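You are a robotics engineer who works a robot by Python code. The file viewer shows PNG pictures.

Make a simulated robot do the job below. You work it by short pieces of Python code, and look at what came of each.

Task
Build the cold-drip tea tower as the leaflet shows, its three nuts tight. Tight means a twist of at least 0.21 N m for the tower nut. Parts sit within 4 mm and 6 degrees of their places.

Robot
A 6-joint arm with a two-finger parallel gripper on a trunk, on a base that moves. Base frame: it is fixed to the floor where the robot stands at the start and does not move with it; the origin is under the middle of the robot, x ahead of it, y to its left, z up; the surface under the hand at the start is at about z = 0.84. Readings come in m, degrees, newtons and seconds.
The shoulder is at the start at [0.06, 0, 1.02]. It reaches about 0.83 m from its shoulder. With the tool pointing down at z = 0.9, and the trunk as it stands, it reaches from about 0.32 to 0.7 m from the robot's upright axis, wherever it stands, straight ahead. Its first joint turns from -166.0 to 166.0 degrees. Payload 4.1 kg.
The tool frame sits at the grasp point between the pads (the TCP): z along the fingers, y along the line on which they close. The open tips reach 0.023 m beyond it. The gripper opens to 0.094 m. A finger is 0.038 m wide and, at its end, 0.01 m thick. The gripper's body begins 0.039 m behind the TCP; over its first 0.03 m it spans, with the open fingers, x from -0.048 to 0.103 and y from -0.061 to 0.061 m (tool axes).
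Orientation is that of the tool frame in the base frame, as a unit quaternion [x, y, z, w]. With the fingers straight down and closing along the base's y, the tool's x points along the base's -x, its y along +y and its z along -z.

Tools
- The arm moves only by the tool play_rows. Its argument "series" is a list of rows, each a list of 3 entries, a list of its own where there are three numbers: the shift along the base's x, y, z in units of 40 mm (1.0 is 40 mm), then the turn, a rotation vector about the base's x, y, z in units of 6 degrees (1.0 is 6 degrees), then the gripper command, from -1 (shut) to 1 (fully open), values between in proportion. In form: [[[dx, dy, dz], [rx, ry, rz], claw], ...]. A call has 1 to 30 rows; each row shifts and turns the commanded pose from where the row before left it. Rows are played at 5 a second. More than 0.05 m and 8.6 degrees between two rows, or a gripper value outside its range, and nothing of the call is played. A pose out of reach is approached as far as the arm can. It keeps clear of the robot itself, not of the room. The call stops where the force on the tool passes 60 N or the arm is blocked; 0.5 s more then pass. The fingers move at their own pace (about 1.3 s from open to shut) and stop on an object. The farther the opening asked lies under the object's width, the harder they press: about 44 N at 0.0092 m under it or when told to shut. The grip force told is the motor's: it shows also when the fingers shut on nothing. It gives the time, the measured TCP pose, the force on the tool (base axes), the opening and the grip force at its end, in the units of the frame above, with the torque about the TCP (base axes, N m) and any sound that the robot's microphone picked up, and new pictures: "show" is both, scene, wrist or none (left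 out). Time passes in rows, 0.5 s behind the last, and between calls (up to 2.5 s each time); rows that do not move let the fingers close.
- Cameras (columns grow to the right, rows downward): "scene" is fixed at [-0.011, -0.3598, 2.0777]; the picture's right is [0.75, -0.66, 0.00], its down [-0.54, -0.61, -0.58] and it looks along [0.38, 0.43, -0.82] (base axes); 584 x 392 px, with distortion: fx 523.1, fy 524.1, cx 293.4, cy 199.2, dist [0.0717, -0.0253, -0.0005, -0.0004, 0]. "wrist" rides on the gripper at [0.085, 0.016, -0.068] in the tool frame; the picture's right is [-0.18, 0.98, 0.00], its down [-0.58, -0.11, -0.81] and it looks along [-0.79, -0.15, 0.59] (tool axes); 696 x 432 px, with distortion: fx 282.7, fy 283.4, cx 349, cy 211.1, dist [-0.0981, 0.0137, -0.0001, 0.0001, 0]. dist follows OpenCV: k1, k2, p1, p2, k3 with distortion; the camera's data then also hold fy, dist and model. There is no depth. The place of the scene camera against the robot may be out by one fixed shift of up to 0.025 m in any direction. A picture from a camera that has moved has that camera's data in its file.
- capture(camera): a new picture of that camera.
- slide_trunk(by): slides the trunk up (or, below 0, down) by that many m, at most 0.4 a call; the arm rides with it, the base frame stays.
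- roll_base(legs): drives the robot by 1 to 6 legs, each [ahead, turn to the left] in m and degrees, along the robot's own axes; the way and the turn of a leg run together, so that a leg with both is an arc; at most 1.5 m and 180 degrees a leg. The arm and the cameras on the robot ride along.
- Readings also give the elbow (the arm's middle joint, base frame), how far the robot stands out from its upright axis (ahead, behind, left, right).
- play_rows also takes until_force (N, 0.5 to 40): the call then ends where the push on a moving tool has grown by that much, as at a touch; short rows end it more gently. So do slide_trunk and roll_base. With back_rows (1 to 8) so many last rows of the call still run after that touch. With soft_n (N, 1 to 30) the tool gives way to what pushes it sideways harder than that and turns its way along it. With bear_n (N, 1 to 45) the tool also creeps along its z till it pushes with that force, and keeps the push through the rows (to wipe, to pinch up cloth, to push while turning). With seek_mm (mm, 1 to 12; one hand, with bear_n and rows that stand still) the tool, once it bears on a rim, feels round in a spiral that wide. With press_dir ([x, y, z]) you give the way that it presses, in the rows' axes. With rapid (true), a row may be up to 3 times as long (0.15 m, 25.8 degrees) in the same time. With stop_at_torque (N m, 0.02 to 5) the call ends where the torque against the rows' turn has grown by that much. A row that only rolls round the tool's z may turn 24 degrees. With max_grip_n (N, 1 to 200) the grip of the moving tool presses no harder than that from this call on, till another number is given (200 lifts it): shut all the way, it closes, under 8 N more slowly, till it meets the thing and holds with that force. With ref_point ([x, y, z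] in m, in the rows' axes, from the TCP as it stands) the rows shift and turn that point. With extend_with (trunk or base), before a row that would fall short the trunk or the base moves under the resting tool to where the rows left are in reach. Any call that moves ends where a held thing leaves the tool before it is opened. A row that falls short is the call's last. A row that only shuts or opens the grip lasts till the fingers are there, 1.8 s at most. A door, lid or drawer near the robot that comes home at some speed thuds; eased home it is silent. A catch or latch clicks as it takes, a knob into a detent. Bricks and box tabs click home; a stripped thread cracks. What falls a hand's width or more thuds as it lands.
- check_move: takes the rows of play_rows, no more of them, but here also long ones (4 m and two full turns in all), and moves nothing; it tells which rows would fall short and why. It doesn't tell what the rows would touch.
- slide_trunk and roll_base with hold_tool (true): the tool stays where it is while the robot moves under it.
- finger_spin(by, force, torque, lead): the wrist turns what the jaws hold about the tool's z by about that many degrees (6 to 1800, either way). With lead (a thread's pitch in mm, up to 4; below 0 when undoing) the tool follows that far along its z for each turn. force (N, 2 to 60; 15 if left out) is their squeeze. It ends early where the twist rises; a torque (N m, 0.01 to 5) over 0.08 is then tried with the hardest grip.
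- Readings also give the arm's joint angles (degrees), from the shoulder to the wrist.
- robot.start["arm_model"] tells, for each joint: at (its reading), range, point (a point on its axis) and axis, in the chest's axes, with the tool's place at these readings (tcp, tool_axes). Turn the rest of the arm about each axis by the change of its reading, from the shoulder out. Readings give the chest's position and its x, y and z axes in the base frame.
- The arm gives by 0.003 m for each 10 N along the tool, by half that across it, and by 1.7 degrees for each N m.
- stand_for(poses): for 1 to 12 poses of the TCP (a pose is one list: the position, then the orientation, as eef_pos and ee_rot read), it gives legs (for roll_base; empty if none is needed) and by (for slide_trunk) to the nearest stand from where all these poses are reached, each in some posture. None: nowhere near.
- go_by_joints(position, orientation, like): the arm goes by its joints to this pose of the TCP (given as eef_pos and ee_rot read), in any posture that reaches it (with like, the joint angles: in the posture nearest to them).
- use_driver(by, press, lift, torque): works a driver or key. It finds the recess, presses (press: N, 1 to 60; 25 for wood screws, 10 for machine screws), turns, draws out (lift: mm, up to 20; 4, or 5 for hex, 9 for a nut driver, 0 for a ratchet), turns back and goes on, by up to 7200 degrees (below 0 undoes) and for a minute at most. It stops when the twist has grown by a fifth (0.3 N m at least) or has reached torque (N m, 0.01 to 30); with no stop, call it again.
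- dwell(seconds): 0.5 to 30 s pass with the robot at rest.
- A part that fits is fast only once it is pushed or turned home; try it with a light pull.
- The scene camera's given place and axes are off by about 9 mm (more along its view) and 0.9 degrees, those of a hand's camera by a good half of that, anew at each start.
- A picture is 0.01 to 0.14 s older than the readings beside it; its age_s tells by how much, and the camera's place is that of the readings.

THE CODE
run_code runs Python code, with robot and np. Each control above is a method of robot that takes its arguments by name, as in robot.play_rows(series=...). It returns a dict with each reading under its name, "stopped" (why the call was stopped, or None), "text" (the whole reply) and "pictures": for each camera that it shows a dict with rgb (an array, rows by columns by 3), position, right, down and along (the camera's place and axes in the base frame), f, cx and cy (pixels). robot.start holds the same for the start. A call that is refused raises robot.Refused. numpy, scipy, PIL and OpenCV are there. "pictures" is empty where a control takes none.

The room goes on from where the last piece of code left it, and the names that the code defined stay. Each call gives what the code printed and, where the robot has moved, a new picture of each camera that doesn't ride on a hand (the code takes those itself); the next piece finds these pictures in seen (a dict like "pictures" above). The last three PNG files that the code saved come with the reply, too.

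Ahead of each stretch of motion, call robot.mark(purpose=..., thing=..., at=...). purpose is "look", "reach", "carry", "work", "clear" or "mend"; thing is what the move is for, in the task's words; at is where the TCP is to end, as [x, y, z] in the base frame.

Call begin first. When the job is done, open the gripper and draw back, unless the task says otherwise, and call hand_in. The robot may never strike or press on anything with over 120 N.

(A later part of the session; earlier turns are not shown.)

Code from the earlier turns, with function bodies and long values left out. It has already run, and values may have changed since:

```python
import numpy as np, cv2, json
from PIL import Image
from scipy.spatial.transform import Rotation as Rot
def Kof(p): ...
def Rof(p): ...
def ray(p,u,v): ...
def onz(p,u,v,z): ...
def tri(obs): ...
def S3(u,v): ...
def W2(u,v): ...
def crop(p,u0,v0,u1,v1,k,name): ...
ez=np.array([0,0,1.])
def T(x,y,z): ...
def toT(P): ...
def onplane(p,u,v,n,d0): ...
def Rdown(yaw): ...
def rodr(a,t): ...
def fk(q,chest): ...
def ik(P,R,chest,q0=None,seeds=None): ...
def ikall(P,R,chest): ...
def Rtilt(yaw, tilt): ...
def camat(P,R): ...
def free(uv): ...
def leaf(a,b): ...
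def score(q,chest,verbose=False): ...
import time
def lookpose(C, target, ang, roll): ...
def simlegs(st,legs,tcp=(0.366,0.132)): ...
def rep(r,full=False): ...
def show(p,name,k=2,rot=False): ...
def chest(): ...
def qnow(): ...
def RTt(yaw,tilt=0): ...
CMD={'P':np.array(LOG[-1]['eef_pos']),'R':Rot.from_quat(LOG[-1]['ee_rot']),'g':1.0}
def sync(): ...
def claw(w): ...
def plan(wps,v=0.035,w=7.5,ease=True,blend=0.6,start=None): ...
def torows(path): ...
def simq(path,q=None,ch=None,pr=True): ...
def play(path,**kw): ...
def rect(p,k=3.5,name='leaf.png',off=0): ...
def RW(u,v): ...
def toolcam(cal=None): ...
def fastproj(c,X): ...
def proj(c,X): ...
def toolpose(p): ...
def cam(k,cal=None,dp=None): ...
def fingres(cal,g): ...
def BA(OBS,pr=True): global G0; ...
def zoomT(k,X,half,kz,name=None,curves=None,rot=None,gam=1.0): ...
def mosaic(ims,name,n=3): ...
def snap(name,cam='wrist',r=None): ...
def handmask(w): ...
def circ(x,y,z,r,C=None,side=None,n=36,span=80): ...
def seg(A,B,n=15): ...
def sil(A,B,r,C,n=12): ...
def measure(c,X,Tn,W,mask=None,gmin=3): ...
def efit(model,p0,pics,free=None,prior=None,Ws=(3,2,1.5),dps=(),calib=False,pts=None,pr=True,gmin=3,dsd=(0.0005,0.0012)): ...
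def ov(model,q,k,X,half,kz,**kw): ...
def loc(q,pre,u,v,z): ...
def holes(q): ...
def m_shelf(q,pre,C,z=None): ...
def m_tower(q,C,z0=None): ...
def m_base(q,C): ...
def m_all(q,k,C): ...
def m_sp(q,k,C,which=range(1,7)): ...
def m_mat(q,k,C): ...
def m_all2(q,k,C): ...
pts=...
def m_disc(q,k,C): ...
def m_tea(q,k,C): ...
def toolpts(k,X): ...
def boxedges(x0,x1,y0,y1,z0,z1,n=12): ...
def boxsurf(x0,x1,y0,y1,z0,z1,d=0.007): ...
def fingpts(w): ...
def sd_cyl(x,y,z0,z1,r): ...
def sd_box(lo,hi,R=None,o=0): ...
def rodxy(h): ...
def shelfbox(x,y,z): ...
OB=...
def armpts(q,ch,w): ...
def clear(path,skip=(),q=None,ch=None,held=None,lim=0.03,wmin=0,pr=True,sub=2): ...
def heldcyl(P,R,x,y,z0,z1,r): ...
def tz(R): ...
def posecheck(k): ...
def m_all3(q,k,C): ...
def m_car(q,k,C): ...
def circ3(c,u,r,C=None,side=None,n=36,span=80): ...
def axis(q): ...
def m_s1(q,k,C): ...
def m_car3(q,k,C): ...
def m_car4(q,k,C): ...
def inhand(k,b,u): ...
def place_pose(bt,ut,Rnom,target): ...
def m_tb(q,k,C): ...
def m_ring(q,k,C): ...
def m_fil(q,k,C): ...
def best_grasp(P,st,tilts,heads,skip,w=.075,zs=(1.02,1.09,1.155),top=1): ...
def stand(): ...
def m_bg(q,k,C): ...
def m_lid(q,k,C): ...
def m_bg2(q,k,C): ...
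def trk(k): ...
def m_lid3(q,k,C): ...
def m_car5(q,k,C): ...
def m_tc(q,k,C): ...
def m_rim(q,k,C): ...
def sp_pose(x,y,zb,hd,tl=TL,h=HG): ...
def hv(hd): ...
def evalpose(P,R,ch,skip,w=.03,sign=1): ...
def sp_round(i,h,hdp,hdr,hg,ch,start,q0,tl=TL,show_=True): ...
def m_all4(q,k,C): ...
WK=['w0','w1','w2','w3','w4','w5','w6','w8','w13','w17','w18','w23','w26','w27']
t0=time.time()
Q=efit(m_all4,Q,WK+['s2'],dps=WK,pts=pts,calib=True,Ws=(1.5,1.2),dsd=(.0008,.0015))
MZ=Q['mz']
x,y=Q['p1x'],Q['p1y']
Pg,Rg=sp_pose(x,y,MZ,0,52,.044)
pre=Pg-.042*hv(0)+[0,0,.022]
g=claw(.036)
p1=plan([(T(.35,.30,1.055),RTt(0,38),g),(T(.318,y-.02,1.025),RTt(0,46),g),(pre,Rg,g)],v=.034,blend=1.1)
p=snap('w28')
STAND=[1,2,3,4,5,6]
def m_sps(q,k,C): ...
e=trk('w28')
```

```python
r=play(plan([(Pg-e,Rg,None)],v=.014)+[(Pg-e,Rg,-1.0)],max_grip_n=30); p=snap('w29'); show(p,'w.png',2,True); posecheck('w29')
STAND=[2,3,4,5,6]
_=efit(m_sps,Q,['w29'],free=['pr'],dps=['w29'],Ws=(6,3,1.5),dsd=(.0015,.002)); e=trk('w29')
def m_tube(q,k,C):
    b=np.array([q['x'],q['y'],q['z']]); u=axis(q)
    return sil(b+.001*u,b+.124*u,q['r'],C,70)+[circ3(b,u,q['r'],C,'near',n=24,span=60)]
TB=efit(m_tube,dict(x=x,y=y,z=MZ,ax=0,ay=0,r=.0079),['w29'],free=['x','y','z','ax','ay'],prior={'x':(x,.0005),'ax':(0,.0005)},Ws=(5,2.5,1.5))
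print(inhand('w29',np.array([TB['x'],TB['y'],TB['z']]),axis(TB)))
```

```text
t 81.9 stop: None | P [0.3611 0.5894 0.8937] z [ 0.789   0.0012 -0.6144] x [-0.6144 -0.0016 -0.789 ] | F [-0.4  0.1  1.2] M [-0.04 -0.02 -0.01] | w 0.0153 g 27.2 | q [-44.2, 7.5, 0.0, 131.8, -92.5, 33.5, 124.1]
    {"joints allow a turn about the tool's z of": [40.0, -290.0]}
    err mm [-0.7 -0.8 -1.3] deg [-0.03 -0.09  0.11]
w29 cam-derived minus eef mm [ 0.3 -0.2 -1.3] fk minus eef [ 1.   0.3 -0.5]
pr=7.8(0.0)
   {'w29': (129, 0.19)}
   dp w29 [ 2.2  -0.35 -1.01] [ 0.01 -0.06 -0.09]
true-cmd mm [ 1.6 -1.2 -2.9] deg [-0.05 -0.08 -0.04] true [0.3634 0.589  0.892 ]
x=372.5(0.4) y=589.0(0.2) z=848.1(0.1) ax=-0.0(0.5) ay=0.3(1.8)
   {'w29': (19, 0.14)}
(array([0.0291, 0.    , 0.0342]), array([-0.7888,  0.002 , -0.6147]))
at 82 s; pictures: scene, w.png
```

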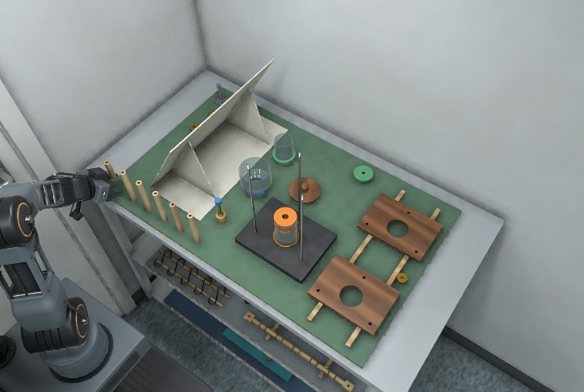

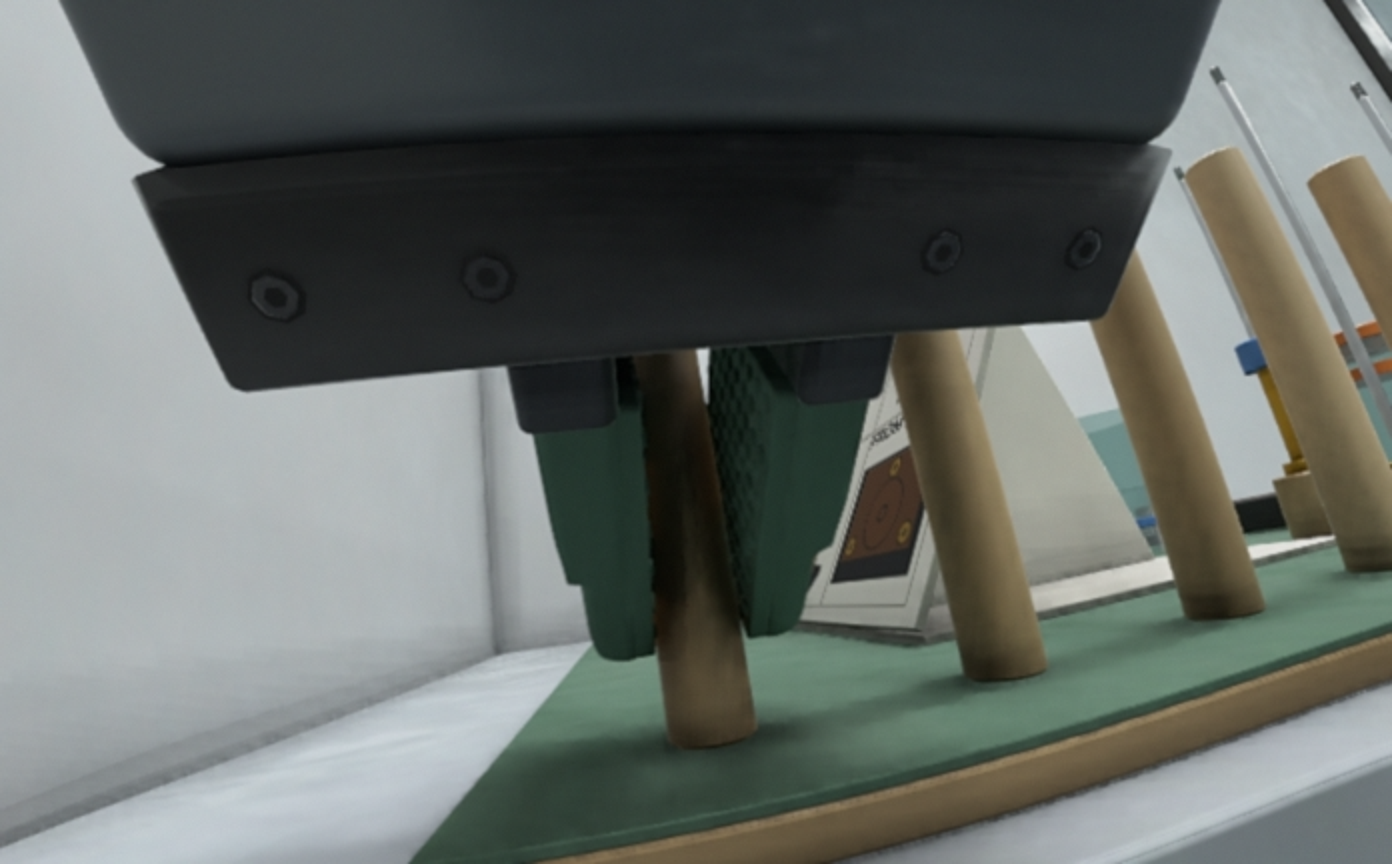

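```python
bt,ut=inhand('w29',np.array([TB['x'],TB['y'],TB['z']]),ez)
del OB['sp1']
def tubepts(bt,ut): return np.array([bt+Rot.align_vectors([ut],[ez])[0].apply([.008*np.cos(a),.008*np.sin(a),z]) for a in np.linspace(0,6.28,10) for z in np.linspace(0,.125,14)])
hc=tubepts(bt,ut)
Pi,Ri=place_pose(bt,ut,RTt(0,52),(*rodxy('A'),1.1524+.010)); P=CMD['P']
p3=plan([(P+T(-.008,0,.155),Rg,None),(T(.355,.33,1.205),Rg,None),(Pi+T(-.01,.01,.022),Ri,None),(Pi+[0,0,.008],Ri,None)],v=.036,blend=1.1)+[(Pi,Ri,-1.)]
qs,_=clear(p3,held=hc,wmin=.016); print(robot.check_move(series=torows(p3))['text'])
robot.mark(purpose='carry',thing='spacer',at=list(Pi+[0,0,-.291]))
r=play(p3); p=snap('w30'); snap('s30','scene'); show(p,'w.png',2,True); posecheck('w30')
```

```text
n 25 maxerr 0.0 qmin [-45. -27.  50. -87.  34. -49.] qmax [ 46.  24. 131.  38.  69. 118.] maxstep [ 8.  7. 10. 10.  3. 12.] end [ 46.  24.  53.  38.  67. -49.]
   clear: rodA 11@24 held, sp2 20@0 hand, mat 20@0 held
every row is in reach
t 87.3 stop: None | P [0.4643 0.0188 1.2057] z [ 0.789  -0.0015 -0.6145] x [-0.6145 -0.0007 -0.789 ] | F [ 1.4  0.4 -0.4] M [-0.01  0.02  0.01] | w 0.015 g 27.3 | q [46.2, 24.0, 0.0, 52.3, 37.9, 67.2, -49.3]
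    {"joints allow a turn about the tool's z of": [220.0, -120.0]}
    err mm [ 1.1 -0.9 -0.7] deg [-0.04 -0.01 -0.04]
w30 cam-derived minus eef mm [ 0.7 -0.7 -0.2] fk minus eef [0.5 0.1 0.1]
at 87 s; pictures: scene, w.png
```

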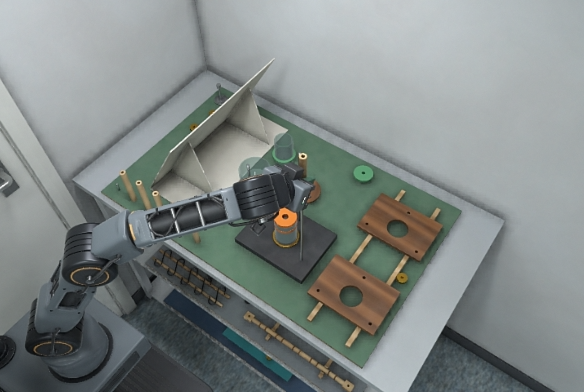

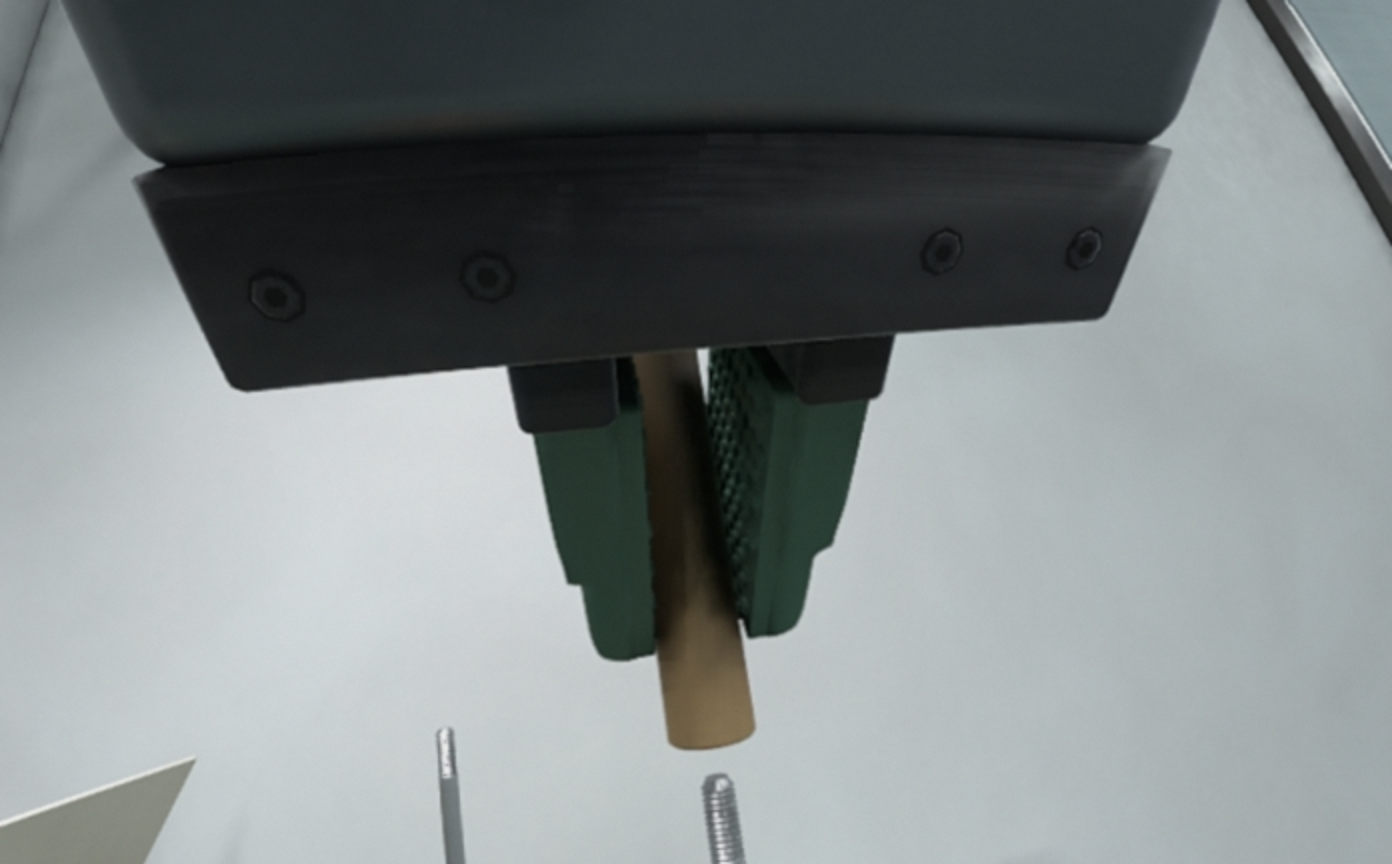

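```python
def m_tips(q,k,C):
    cs=[]
    for n,h in holes(q).items():
        cs+=sil(loc(q,'t',*h,q['tz']-.12),loc(q,'t',*h,q['tz']-.003),q['rr'],C,70)+[circ(*loc(q,'t',*h,q['tz']),.0019,C,'far',n=8,span=35)]
    cs+=[seg((q['lx1']-.15,q['ly1'],q['lz']+.0008),(q['lx1'],q['ly1'],q['lz']+.0008),20)][:0]
    return cs
def tipfit(k,bt,ut,rod):
    efit(m_tips,Q,[k],free=['rr'],dps=[k],Ws=(5,2.5,1.5),dsd=(.0012,.002)); trk(k)
    Pt,Rt=cam(k)['tool']; b=toT(Pt+Rt@bt); u=toT(Rt@ut)
    tb=efit(m_tube,dict(x=b[0],y=b[1],z=b[2],ax=u[0]/10,ay=u[1]/10,r=.0079),[k],free=['x','y','z'],prior={'x':(b[0],.0005)},Ws=(3,1.5))
    d=rodxy(rod)-b[:2]; print('bottom',b,'axis',u,'rod',rodxy(rod),'need mm',d*1000,'(seen y: %.2f)'%((rodxy(rod)[1]-tb['y'])*1000),'gap',(b[2]-Q['tz'])*1000)
    a=zoomT(k,(*rodxy(rod),Q['tz']+.01),60,9,curves=[a for a,_ in m_tips(Q,k,toT(cam(k)['position']))+m_tube(tb,k,toT(cam(k)['position']))]); Image.fromarray(np.ascontiguousarray(a)).save('a.png')
    return d,b
d,b=tipfit('w30',bt,ut,'A')
print('leaf corner',proj(cam('w30'),T(Q['lx1'],Q['ly1'],Q['lz'])),RW(196,758))
```

```text
rr=2.9(0.0)
   {'w30': (45, 0.11)}
   dp w30 [-0.32  0.37  0.55] [ 0.03 -0.03  0.01]
true-cmd mm [ 1.1 -0.9 -0.2] deg [0.05 0.07 0.04] true [0.4643 0.0188 1.2061]
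x=473.7(0.4) y=19.0(0.1) z=1162.1(0.1)
   {'w30': (19, 0.13)}
bottom [0.4734 0.0188 1.1621] axis [ 0.0012 -0.0008  1.    ] rod [0.4723 0.0197] need mm [-1.0803  0.8184] (seen y: 0.68) gap 9.74575321898108
leaf corner [[599.9899  51.7636]] (597.25, 52.25)
at 87 s; pictures: a.png
```

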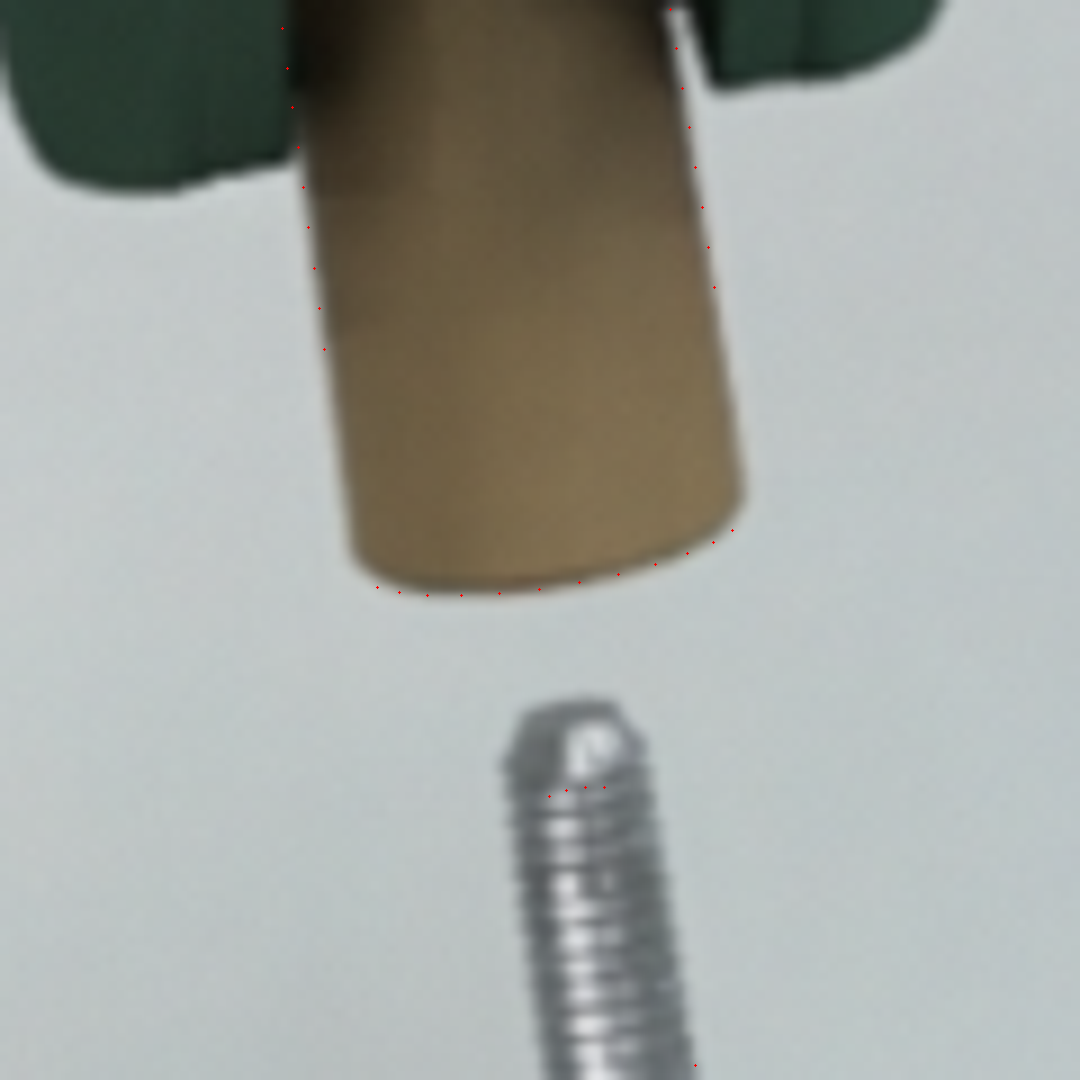

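```python
def seg(A,B,n=15):
    A=np.array(A,float);B=np.array(B,float);L=np.linalg.norm(B-A);m=min(.06,.003/L) if n<50 else 0;t=np.linspace(m,1-m,n)[:,None]; return A+(B-A)*t,np.tile((B-A)/L,(n,1))
Q['tz']=1.156
for h in 'ABC': OB['rod'+h]=sd_cyl(*rodxy(h),.87,1.1565,.003)
d,b=tipfit('w30',bt,ut,'A')
P1=CMD['P']+T(d[0],d[1],-.003)
r=play(plan([(P1,None,None),(P1+[0,0,-.014],None,None)],v=.003,ease=False,blend=0),until_force=3); p=snap('w31'); d,b=tipfit('w31',bt,ut,'A')
```

```text
rr=2.8(0.0)
   {'w30': (65, 0.13)}
   dp w30 [-0.01  0.46  0.79] [0.   0.02 0.01]
true-cmd mm [ 1.4 -0.8 -0. ] deg [0.02 0.11 0.05] true [0.4646 0.0189 1.2064]
x=474.1(0.3) y=19.0(0.0) z=1162.3(0.1)
   {'w30': (26, 0.11)}
bottom [0.4736 0.0189 1.1624] axis [ 0.002  -0.0003  1.    ] rod [0.4723 0.0197] need mm [-1.3579  0.7576] (seen y: 0.63) gap 6.370520862260198
t 88.9 stop: None | P [0.4627 0.0205 1.1876] z [ 0.789   0.0012 -0.6144] x [-0.6144 -0.0016 -0.789 ] | F [-0.7  0.2 -0.5] M [ 0.01 -0.03  0.03] | w 0.015 g 27.2 | q [46.3, 22.1, 0.0, 58.2, 39.0, 64.2, -52.0]
    {"joints allow a turn about the tool's z of": [220.0, -120.0]}
    err mm [ 0.9  0.1 -1.8] deg [ 0.02 -0.02  0.11]
rr=2.9(0.0)
   {'w31': (100, 0.14)}
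   dp w31 [ 0.57 -0.65  1.14] [-0.02 -0.01 -0.02]
true-cmd mm [ 1.1 -0.6 -0.4] deg [0.07 0.06 0.07] true [0.4629 0.0198 1.189 ]
x=472.4(0.3) y=20.0(0.0) z=1145.0(0.1)
   {'w31': (26, 0.09)}
bottom [0.472  0.0198 1.145 ] axis [ 0.001  -0.0012  1.    ] rod [0.4723 0.0197] need mm [ 0.2728 -0.192 ] (seen y: -0.31) gap -10.982540747272784
at 89 s; pictures: scene, a.png
```

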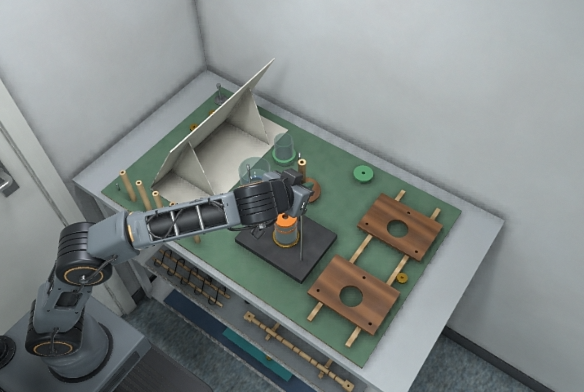

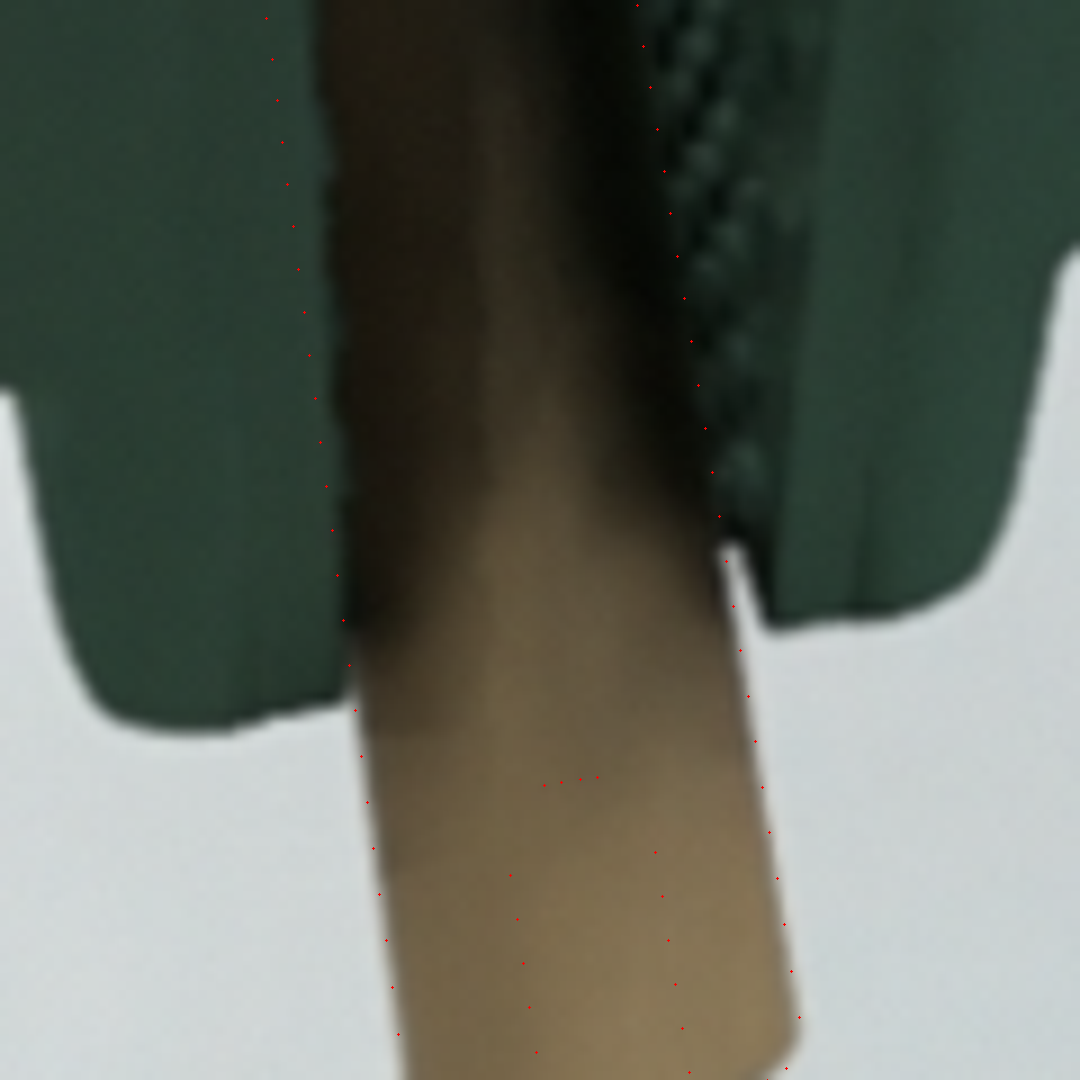

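```python
P=CMD['P']; dz=b[2]-Q['bz']
r=play(plan([(P+T(0,0,-(dz-.010)),None,None)],v=.0135)); snap('w32')
if not r['stopped'] and np.linalg.norm(r['ft_force'])<10:
    r=play(plan([(CMD['P']+[0,0,-.014],None,None)],v=.003,ease=False),until_force=3)
p=snap('w33'); show(p,'w.png',2,True)
_=efit(m_tb,Q,['w33'],free=['rr'],dps=['w33'],Ws=(4,2.5,1.5),dsd=(.0012,.002)); Pt,Rt=cam('w33')['tool']; print('bottom',toT(Pt+Rt@bt))
```

```text
t 93.5 stop: None | P [0.4644 0.0186 0.9245] z [ 0.789   0.0012 -0.6144] x [-0.6144 -0.0016 -0.789 ] | F [-1.1  0.6 -0.4] M [ 0.01 -0.01 -0.01] | w 0.0142 g 23.6 | q [46.2, 27.5, 0.0, 96.0, 69.6, 37.2, -97.4]
    {"joints allow a turn about the tool's z of": [270.0, -70.0]}
    err mm [ 2.6 -1.9 -0.5] deg [ 0.02 -0.02  0.11]
t 95.0 stop: stopped in row 5: the force on the tool changed by as much as was asked; the commanded pose now lies on the row's line, as far along as the tool got | P [0.4636 0.0205 0.9169] z [ 0.789   0.0012 -0.6144] x [-0.6144 -0.0016 -0.789 ] | F [ 1.3 -0.1  0.2] M [0. 0. 0.] | w 0.0142 g 23.3 | q [46.3, 28.3, 0.0, 96.5, 71.1, 36.8, -99.4]
    {"joints allow a turn about the tool's z of": [270.0, -70.0], 'stopped in row 5': "the force on the tool changed by as much as was asked; the commanded pose now lies on the row's line, as far along as the tool got"}
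    err mm [0. 0. 0.] deg [0. 0. 0.]
rr=3.0(0.0)
   {'w33': (81, 0.17)}
   dp w33 [ 1.05  0.07 -0.41] [-0.02  0.07 -0.05]
bottom [0.4724 0.0198 0.8717]
at 95 s; pictures: scene, w.png
```

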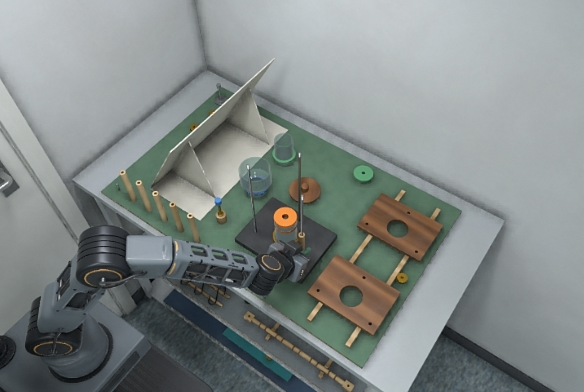

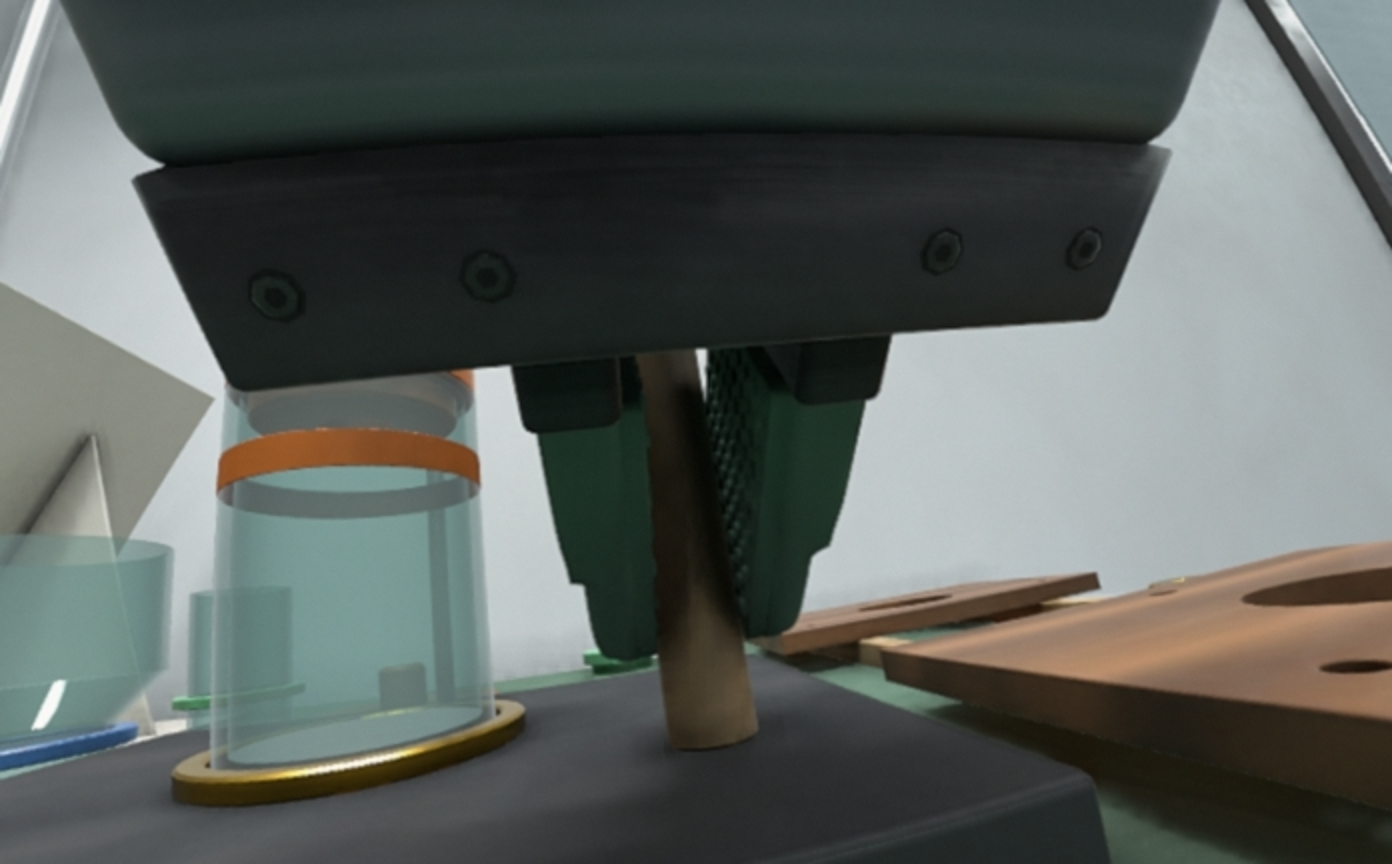

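```python
OB['spA']=sd_cyl(*rodxy('A'),.87,.996,.008)
def leave_and_reach(i,hg,tl=52):
    x,y=Q['p%dx'%i],Q['p%dy'%i]; Pg,Rg=sp_pose(x,y,MZ,0,tl,hg); pre=Pg-.042*hv(0)+[0,0,.02]; g=claw(.036); P,R=CMD['P'],CMD['R']
    p0=[(P,R,g)]+plan([(P+T(-.06,0,.03),R,g)],v=.025,start=(P,R,g),ease=False)
    t=toT(p0[-1][0])
    p1=plan([(T(.36,min(t[1]+.08,.2),1.04),RTt(0,42),g),(T(.35,.32,1.065),RTt(0,38),g),(T(.318,y-.02,1.04),RTt(0,46),g),(pre,Rg,g)],v=.036,blend=1.1,start=p0[-1])
    return p0+p1,Pg,Rg,x,y
path,Pg,Rg,x,y=leave_and_reach(2,.044); clear(path); print(robot.check_move(series=torows(path))['text'])
```

```text
n 24 maxerr 0.0 qmin [ -41.  -26.   97.  -92.   31. -100.] qmax [ 52.  28. 144.  71.  46. 120.] maxstep [ 9.  6.  4. 16.  3. 19.] end [-41.  -7. 144. -92.  31. 120.]
   clear: spA 9@1 finger, rodA 14@1 finger, sp2 15@22 finger, base 17@0 finger, car 18@0 finger, mat 22@0 hand, sp3 23@21 finger
every row is in reach
at 95 s; pictures: scene
```

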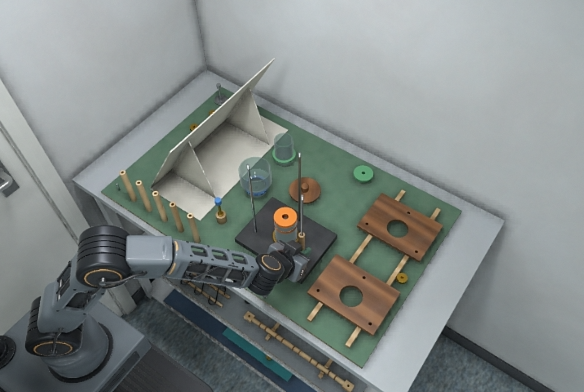

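```python
def leave_and_reach(i,hg,tl=52):
    x,y=Q['p%dx'%i],Q['p%dy'%i]; Pg,Rg=sp_pose(x,y,MZ,0,tl,hg); pre=Pg-.036*hv(0)+[0,0,.02]; g=claw(.036); P,R=CMD['P'],CMD['R']
    t=toT(P); p0=[(P,R,g)]+plan([(P+T(-.06,0,.03),R,g)],v=.025,start=(P,R,g),ease=False)
    p1=plan([(T(.37,min(t[1]+.08,.21),1.04),RTt(0,42),g),(T(.35,.32,1.065),RTt(0,38),g),(T(.325,y-.008,1.04),RTt(0,44),g),(pre,Rg,g)],v=.03,blend=1.0,start=p0[-1])
    return p0,p1,Pg,Rg,x,y
p0,p1,Pg,Rg,x,y=leave_and_reach(2,.044); clear(p0+p1)
robot.mark(purpose='clear',thing='spacer',at=list(p0[-1][0])); r=play(p0[:1])
robot.mark(purpose='reach',thing='spacer',at=list(Pg)); r=play(p0[1:]+p1); p=snap('w34'); snap('s34','scene'); show(p,'w.png',2,True)
_=efit(m_sps,Q,['w34'],free=['pr'],dps=['w34'],Ws=(6,3,1.5),dsd=(.0015,.002)); e=trk('w34')
```

```text
n 28 maxerr 0.0 qmin [ -40.  -25.   97.  -92.   30. -100.] qmax [ 52.  28. 144.  71.  46. 120.] maxstep [ 7.  5.  4. 15.  4. 17.] end [-40.  -6. 144. -92.  31. 120.]
   clear: spA 9@1 finger, sp2 12@25 finger, rodA 14@1 finger, base 17@0 finger, car 18@0 finger, mat 22@0 hand, sp3 24@25 finger
t 96.2 stop: None | P [0.4628 0.0204 0.9158] z [ 0.789   0.0012 -0.6144] x [-0.6144 -0.0016 -0.789 ] | F [-0.5  0.3 -0.2] M [-0.02 -0.04 -0.03] | w 0.0367 g 0.0 | q [46.3, 28.1, 0.0, 96.8, 71.3, 36.8, -99.6]
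    {'mean force': [0.76, -0.43, 0.48], "joints allow a turn about the tool's z of": [270.0, -70.0]}
    err mm [-0.8 -0.1 -1.1] deg [0. 0. 0.]
t 102.1 stop: None | P [0.3246 0.5302 0.9111] z [ 0.7917  0.0009 -0.6109] x [-0.6109 -0.0021 -0.7917] | F [-0.4  1.  -1. ] M [0.02 0.01 0.01] | w 0.0367 g 0.1 | q [-40.4, -6.3, 0.0, 143.9, -93.4, 31.2, 121.7]
    {"joints allow a turn about the tool's z of": [50.0, -290.0]}
    err mm [-2.2  0.5 -1. ] deg [-0.06 -0.35  0.11]
pr=7.9(0.0)
   {'w34': (220, 0.13)}
   dp w34 [ 0.69 -0.7  -0.67] [-0.01  0.01 -0.07]
true-cmd mm [-0.6 -0.7 -2.3] deg [-0.06 -0.27  0.03] true [0.3261 0.529  0.9098]
at 102 s; pictures: scene, w.png
```

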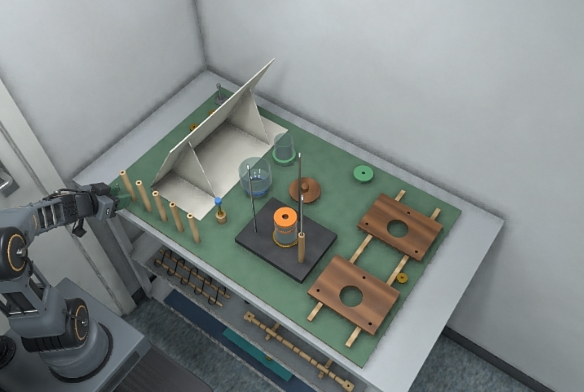

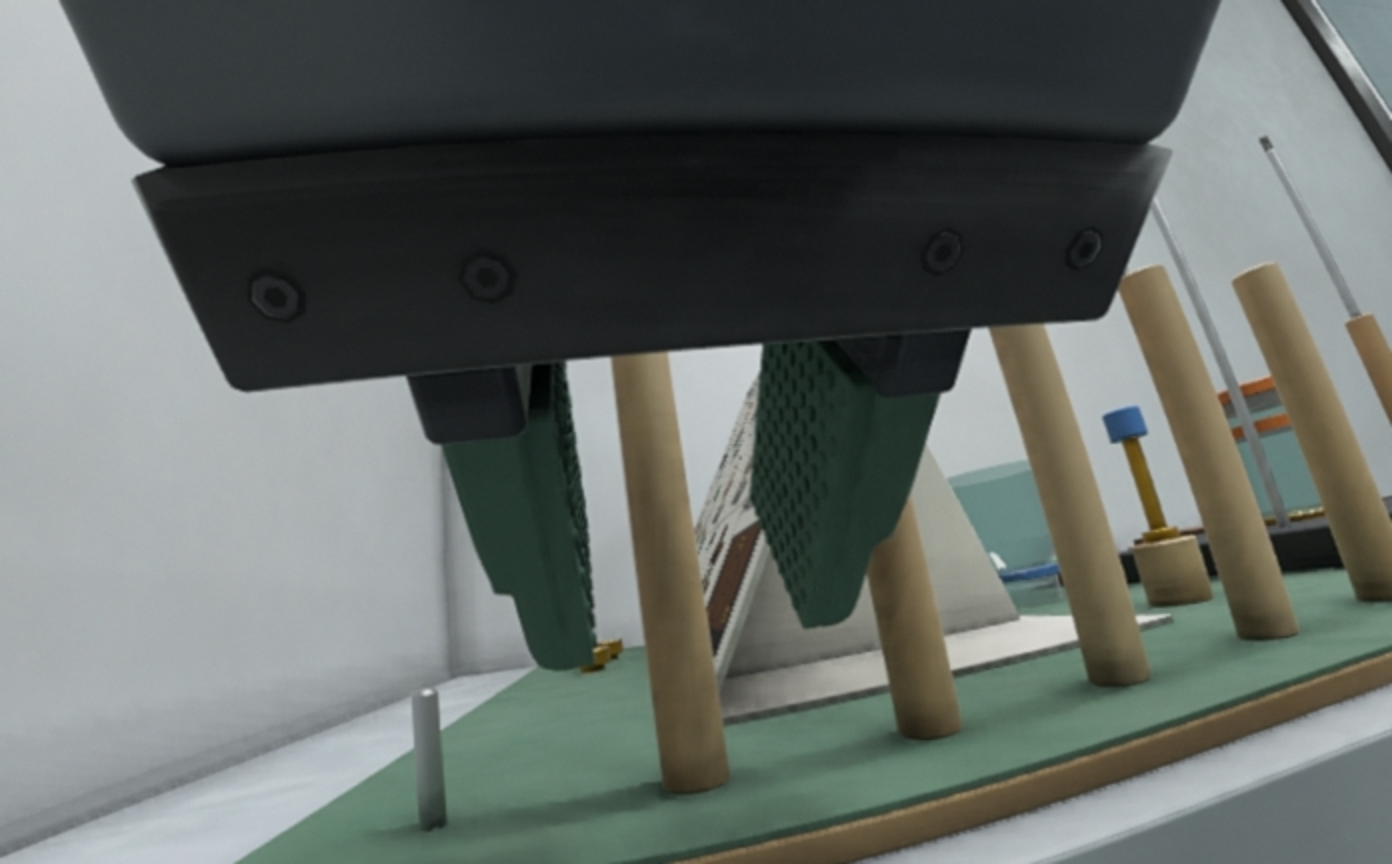

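```python
def peg(i): OB.pop('sp%d'%i,None); OB['peg%d'%i]=sd_cyl(Q['p%dx'%i],Q['p%dy'%i],.84,.886,.003)
peg(1)
r=play(plan([(Pg-e,Rg,None)],v=.014)+[(Pg-e,Rg,-1.0)],max_grip_n=36); p=snap('w35')
STAND=[3,4,5,6]
_=efit(m_sps,Q,['w35'],free=['pr'],dps=['w35'],Ws=(6,3,1.5),dsd=(.0015,.002)); e=trk('w35')
TB=efit(m_tube,dict(x=x,y=y,z=MZ,ax=0,ay=0,r=.0079),['w35'],free=['x','y','z','ax','ay'],prior={'x':(x,.0005),'ax':(0,.0005)},Ws=(5,2.5,1.5))
bt,ut=inhand('w35',np.array([TB['x'],TB['y'],TB['z']]),ez); print(bt,ut); hc=tubepts(bt,ut); peg(2)
Pi,Ri=place_pose(bt,ut,RTt(0,52),(*rodxy('C'),Q['tz']+.008)); P=CMD['P']
p3=plan([(P+T(0,0,.16),Rg,None),(T(.375,.36,1.2),Rg,None),(Pi+T(-.01,.01,.022),Ri,None),(Pi+[0,0,.008],Ri,None)],v=.033,blend=1.1)+[(Pi,Ri,-1.)]
qs,bst=clear(p3,held=hc,wmin=.016); print(robot.check_move(series=torows(p3))['text'])
if 0.013<r['gripper_width']<0.017 and min(v[0] for n,v in bst.items() if n not in('peg2','rodC'))>.012:
    robot.mark(purpose='carry',thing='spacer',at=list(Pi+[0,0,-.293]))
    r=play(p3); p=snap('w36'); snap('s36','scene'); d,b=tipfit('w36',bt,ut,'C')
show(p,'w.png',2,True)
```

```text
t 104.5 stop: None | P [0.3626 0.5305 0.8941] z [ 0.79   -0.0017 -0.613 ] x [-0.613  -0.0008 -0.79  ] | F [ 0.1 -0.3 -0.1] M [-0.03  0.01 -0.01] | w 0.0152 g 33.0 | q [-35.7, 1.5, 0.0, 139.5, -103.4, 28.5, 129.1]
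    {"joints allow a turn about the tool's z of": [40.0, -300.0]}
    err mm [-0.8  0.1 -0.3] deg [-0.1  -0.19 -0.05]
pr=7.9(0.0)
   {'w35': (130, 0.13)}
   dp w35 [ 0.24 -1.15 -0.98] [ 0.02 -0.04  0.06]
true-cmd mm [-1.1 -0.9 -2.6] deg [-0.05 -0.18  0.06] true [0.3623 0.5295 0.8918]
x=371.5(0.4) y=529.2(0.1) z=848.3(0.1) ax=-0.1(0.5) ay=4.1(0.3)
   {'w35': (31, 0.36)}
[ 0.0287 -0.0003  0.0339] [-0.79   -0.0009 -0.6131]
n 21 maxerr 0.0 qmin [-36. -24.  78. -96.  28. -39.] qmax [ 30.   4. 138.  30.  55. 121.] maxstep [ 6.  5.  5. 12.  3. 14.] end [ 30.   3.  80.  30.  53. -39.]
   clear: peg2 4@1 held, rodC 9@20 held, sp3 18@1 hand, mat 19@0 held
every row is in reach
t 109.2 stop: None | P [0.4631 0.1683 1.2067] z [ 0.79   -0.0017 -0.613 ] x [-0.613  -0.0008 -0.79  ] | F [ 0.1  0.9 -0.5] M [-0.01 -0.05  0.02] | w 0.0152 g 32.8 | q [30.6, 3.1, 0.0, 80.0, 30.0, 52.8, -39.0]
    {"joints allow a turn about the tool's z of": [210.0, -130.0]}
    err mm [-1.2 -1.6 -0.8] deg [-0.04 -0.01 -0.05]
rr=2.9(0.0)
   {'w36': (154, 0.15)}
   dp w36 [-0.1   0.7   0.97] [-0.08  0.05  0.01]
true-cmd mm [-1.5 -1.  -0.1] deg [-0.1   0.06 -0.02] true [0.4628 0.1689 1.2074]
x=471.7(0.3) y=168.8(0.0) z=1163.8(0.1)
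   {'w36': (26, 0.1)}
bottom [0.4719 0.1685 1.1639] axis [0.001  0.0018 1.    ] rod [0.4735 0.1695] need mm [1.5867 1.0689] (seen y: 0.74) gap 7.856023510736998
at 109 s; pictures: scene, a.png, w.png
```

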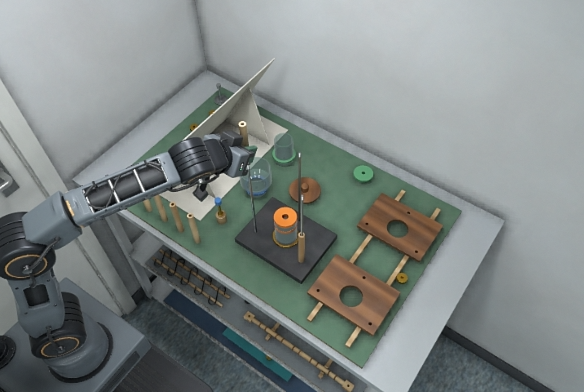

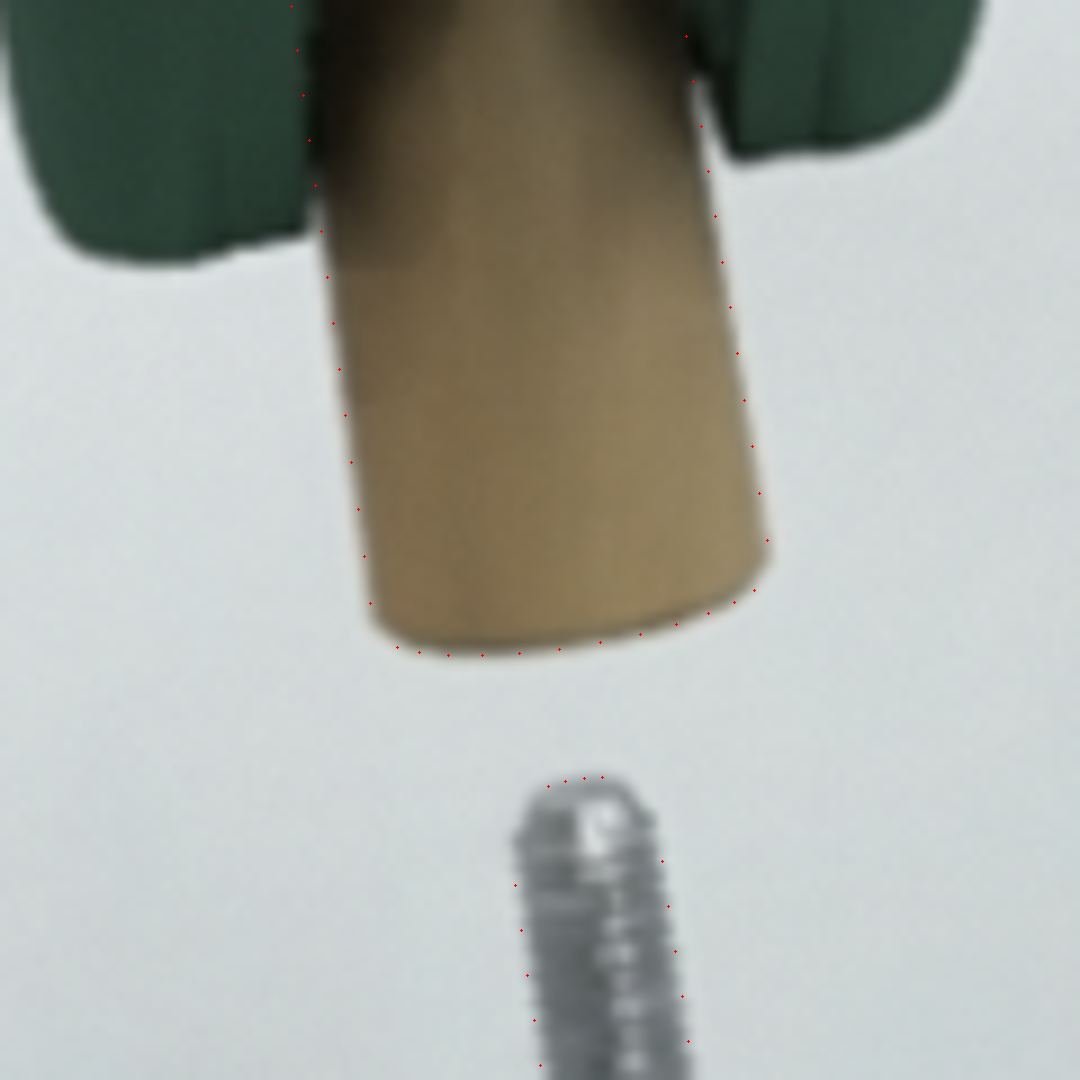

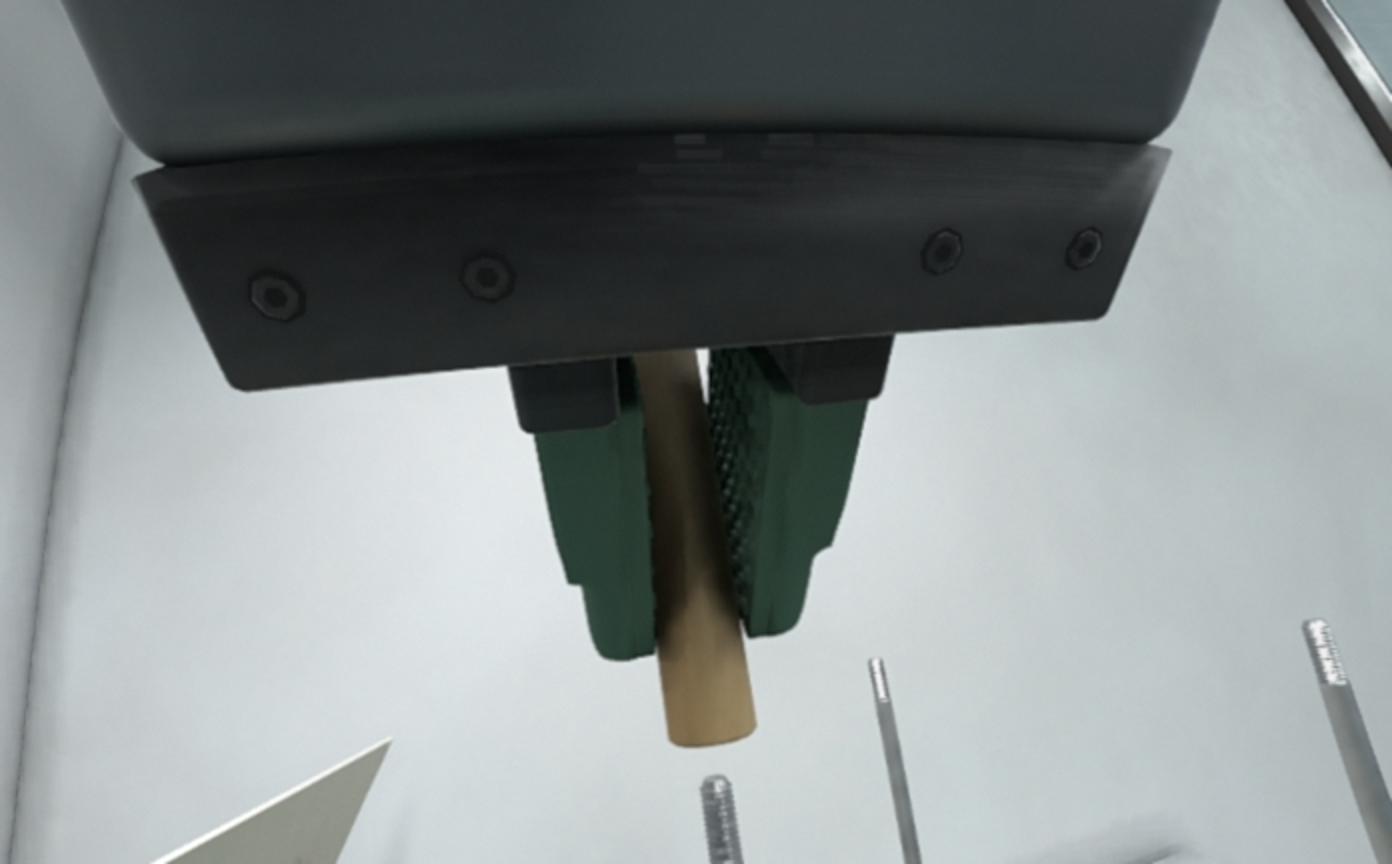

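```python
P1=CMD['P']+T(.0016,.0008,-.0045)
r=play(plan([(P1,None,None)],v=.003,ease=False)); snap('w37'); d,b=tipfit('w37',bt,ut,'C')
```

```text
t 109.9 stop: None | P [0.4663 0.1704 1.2012] z [ 0.79   -0.0017 -0.613 ] x [-0.613  -0.0008 -0.79  ] | F [0.  0.6 0.3] M [-0.02 -0.01 -0.02] | w 0.0152 g 32.7 | q [30.4, 3.3, 0.0, 80.8, 30.2, 51.9, -39.3]
    {"joints allow a turn about the tool's z of": [210.0, -130.0]}
    err mm [ 0.4 -0.3 -1.8] deg [-0.04 -0.01 -0.05]
rr=2.9(0.0)
   {'w37': (164, 0.15)}
   dp w37 [-0.53 -0.07  0.65] [-0.1   0.06 -0.02]
true-cmd mm [-0.6 -1.2 -1.4] deg [-0.15  0.04 -0.  ] true [0.4653 0.1695 1.2016]
x=474.2(0.3) y=169.4(0.0) z=1158.1(0.1)
   {'w37': (26, 0.12)}
bottom [0.4745 0.169  1.1581] axis [0.0006 0.0026 1.    ] rod [0.4735 0.1695] need mm [-0.9696  0.5076] (seen y: 0.17) gap 2.116203823258278
at 110 s; pictures: scene, a.png
```

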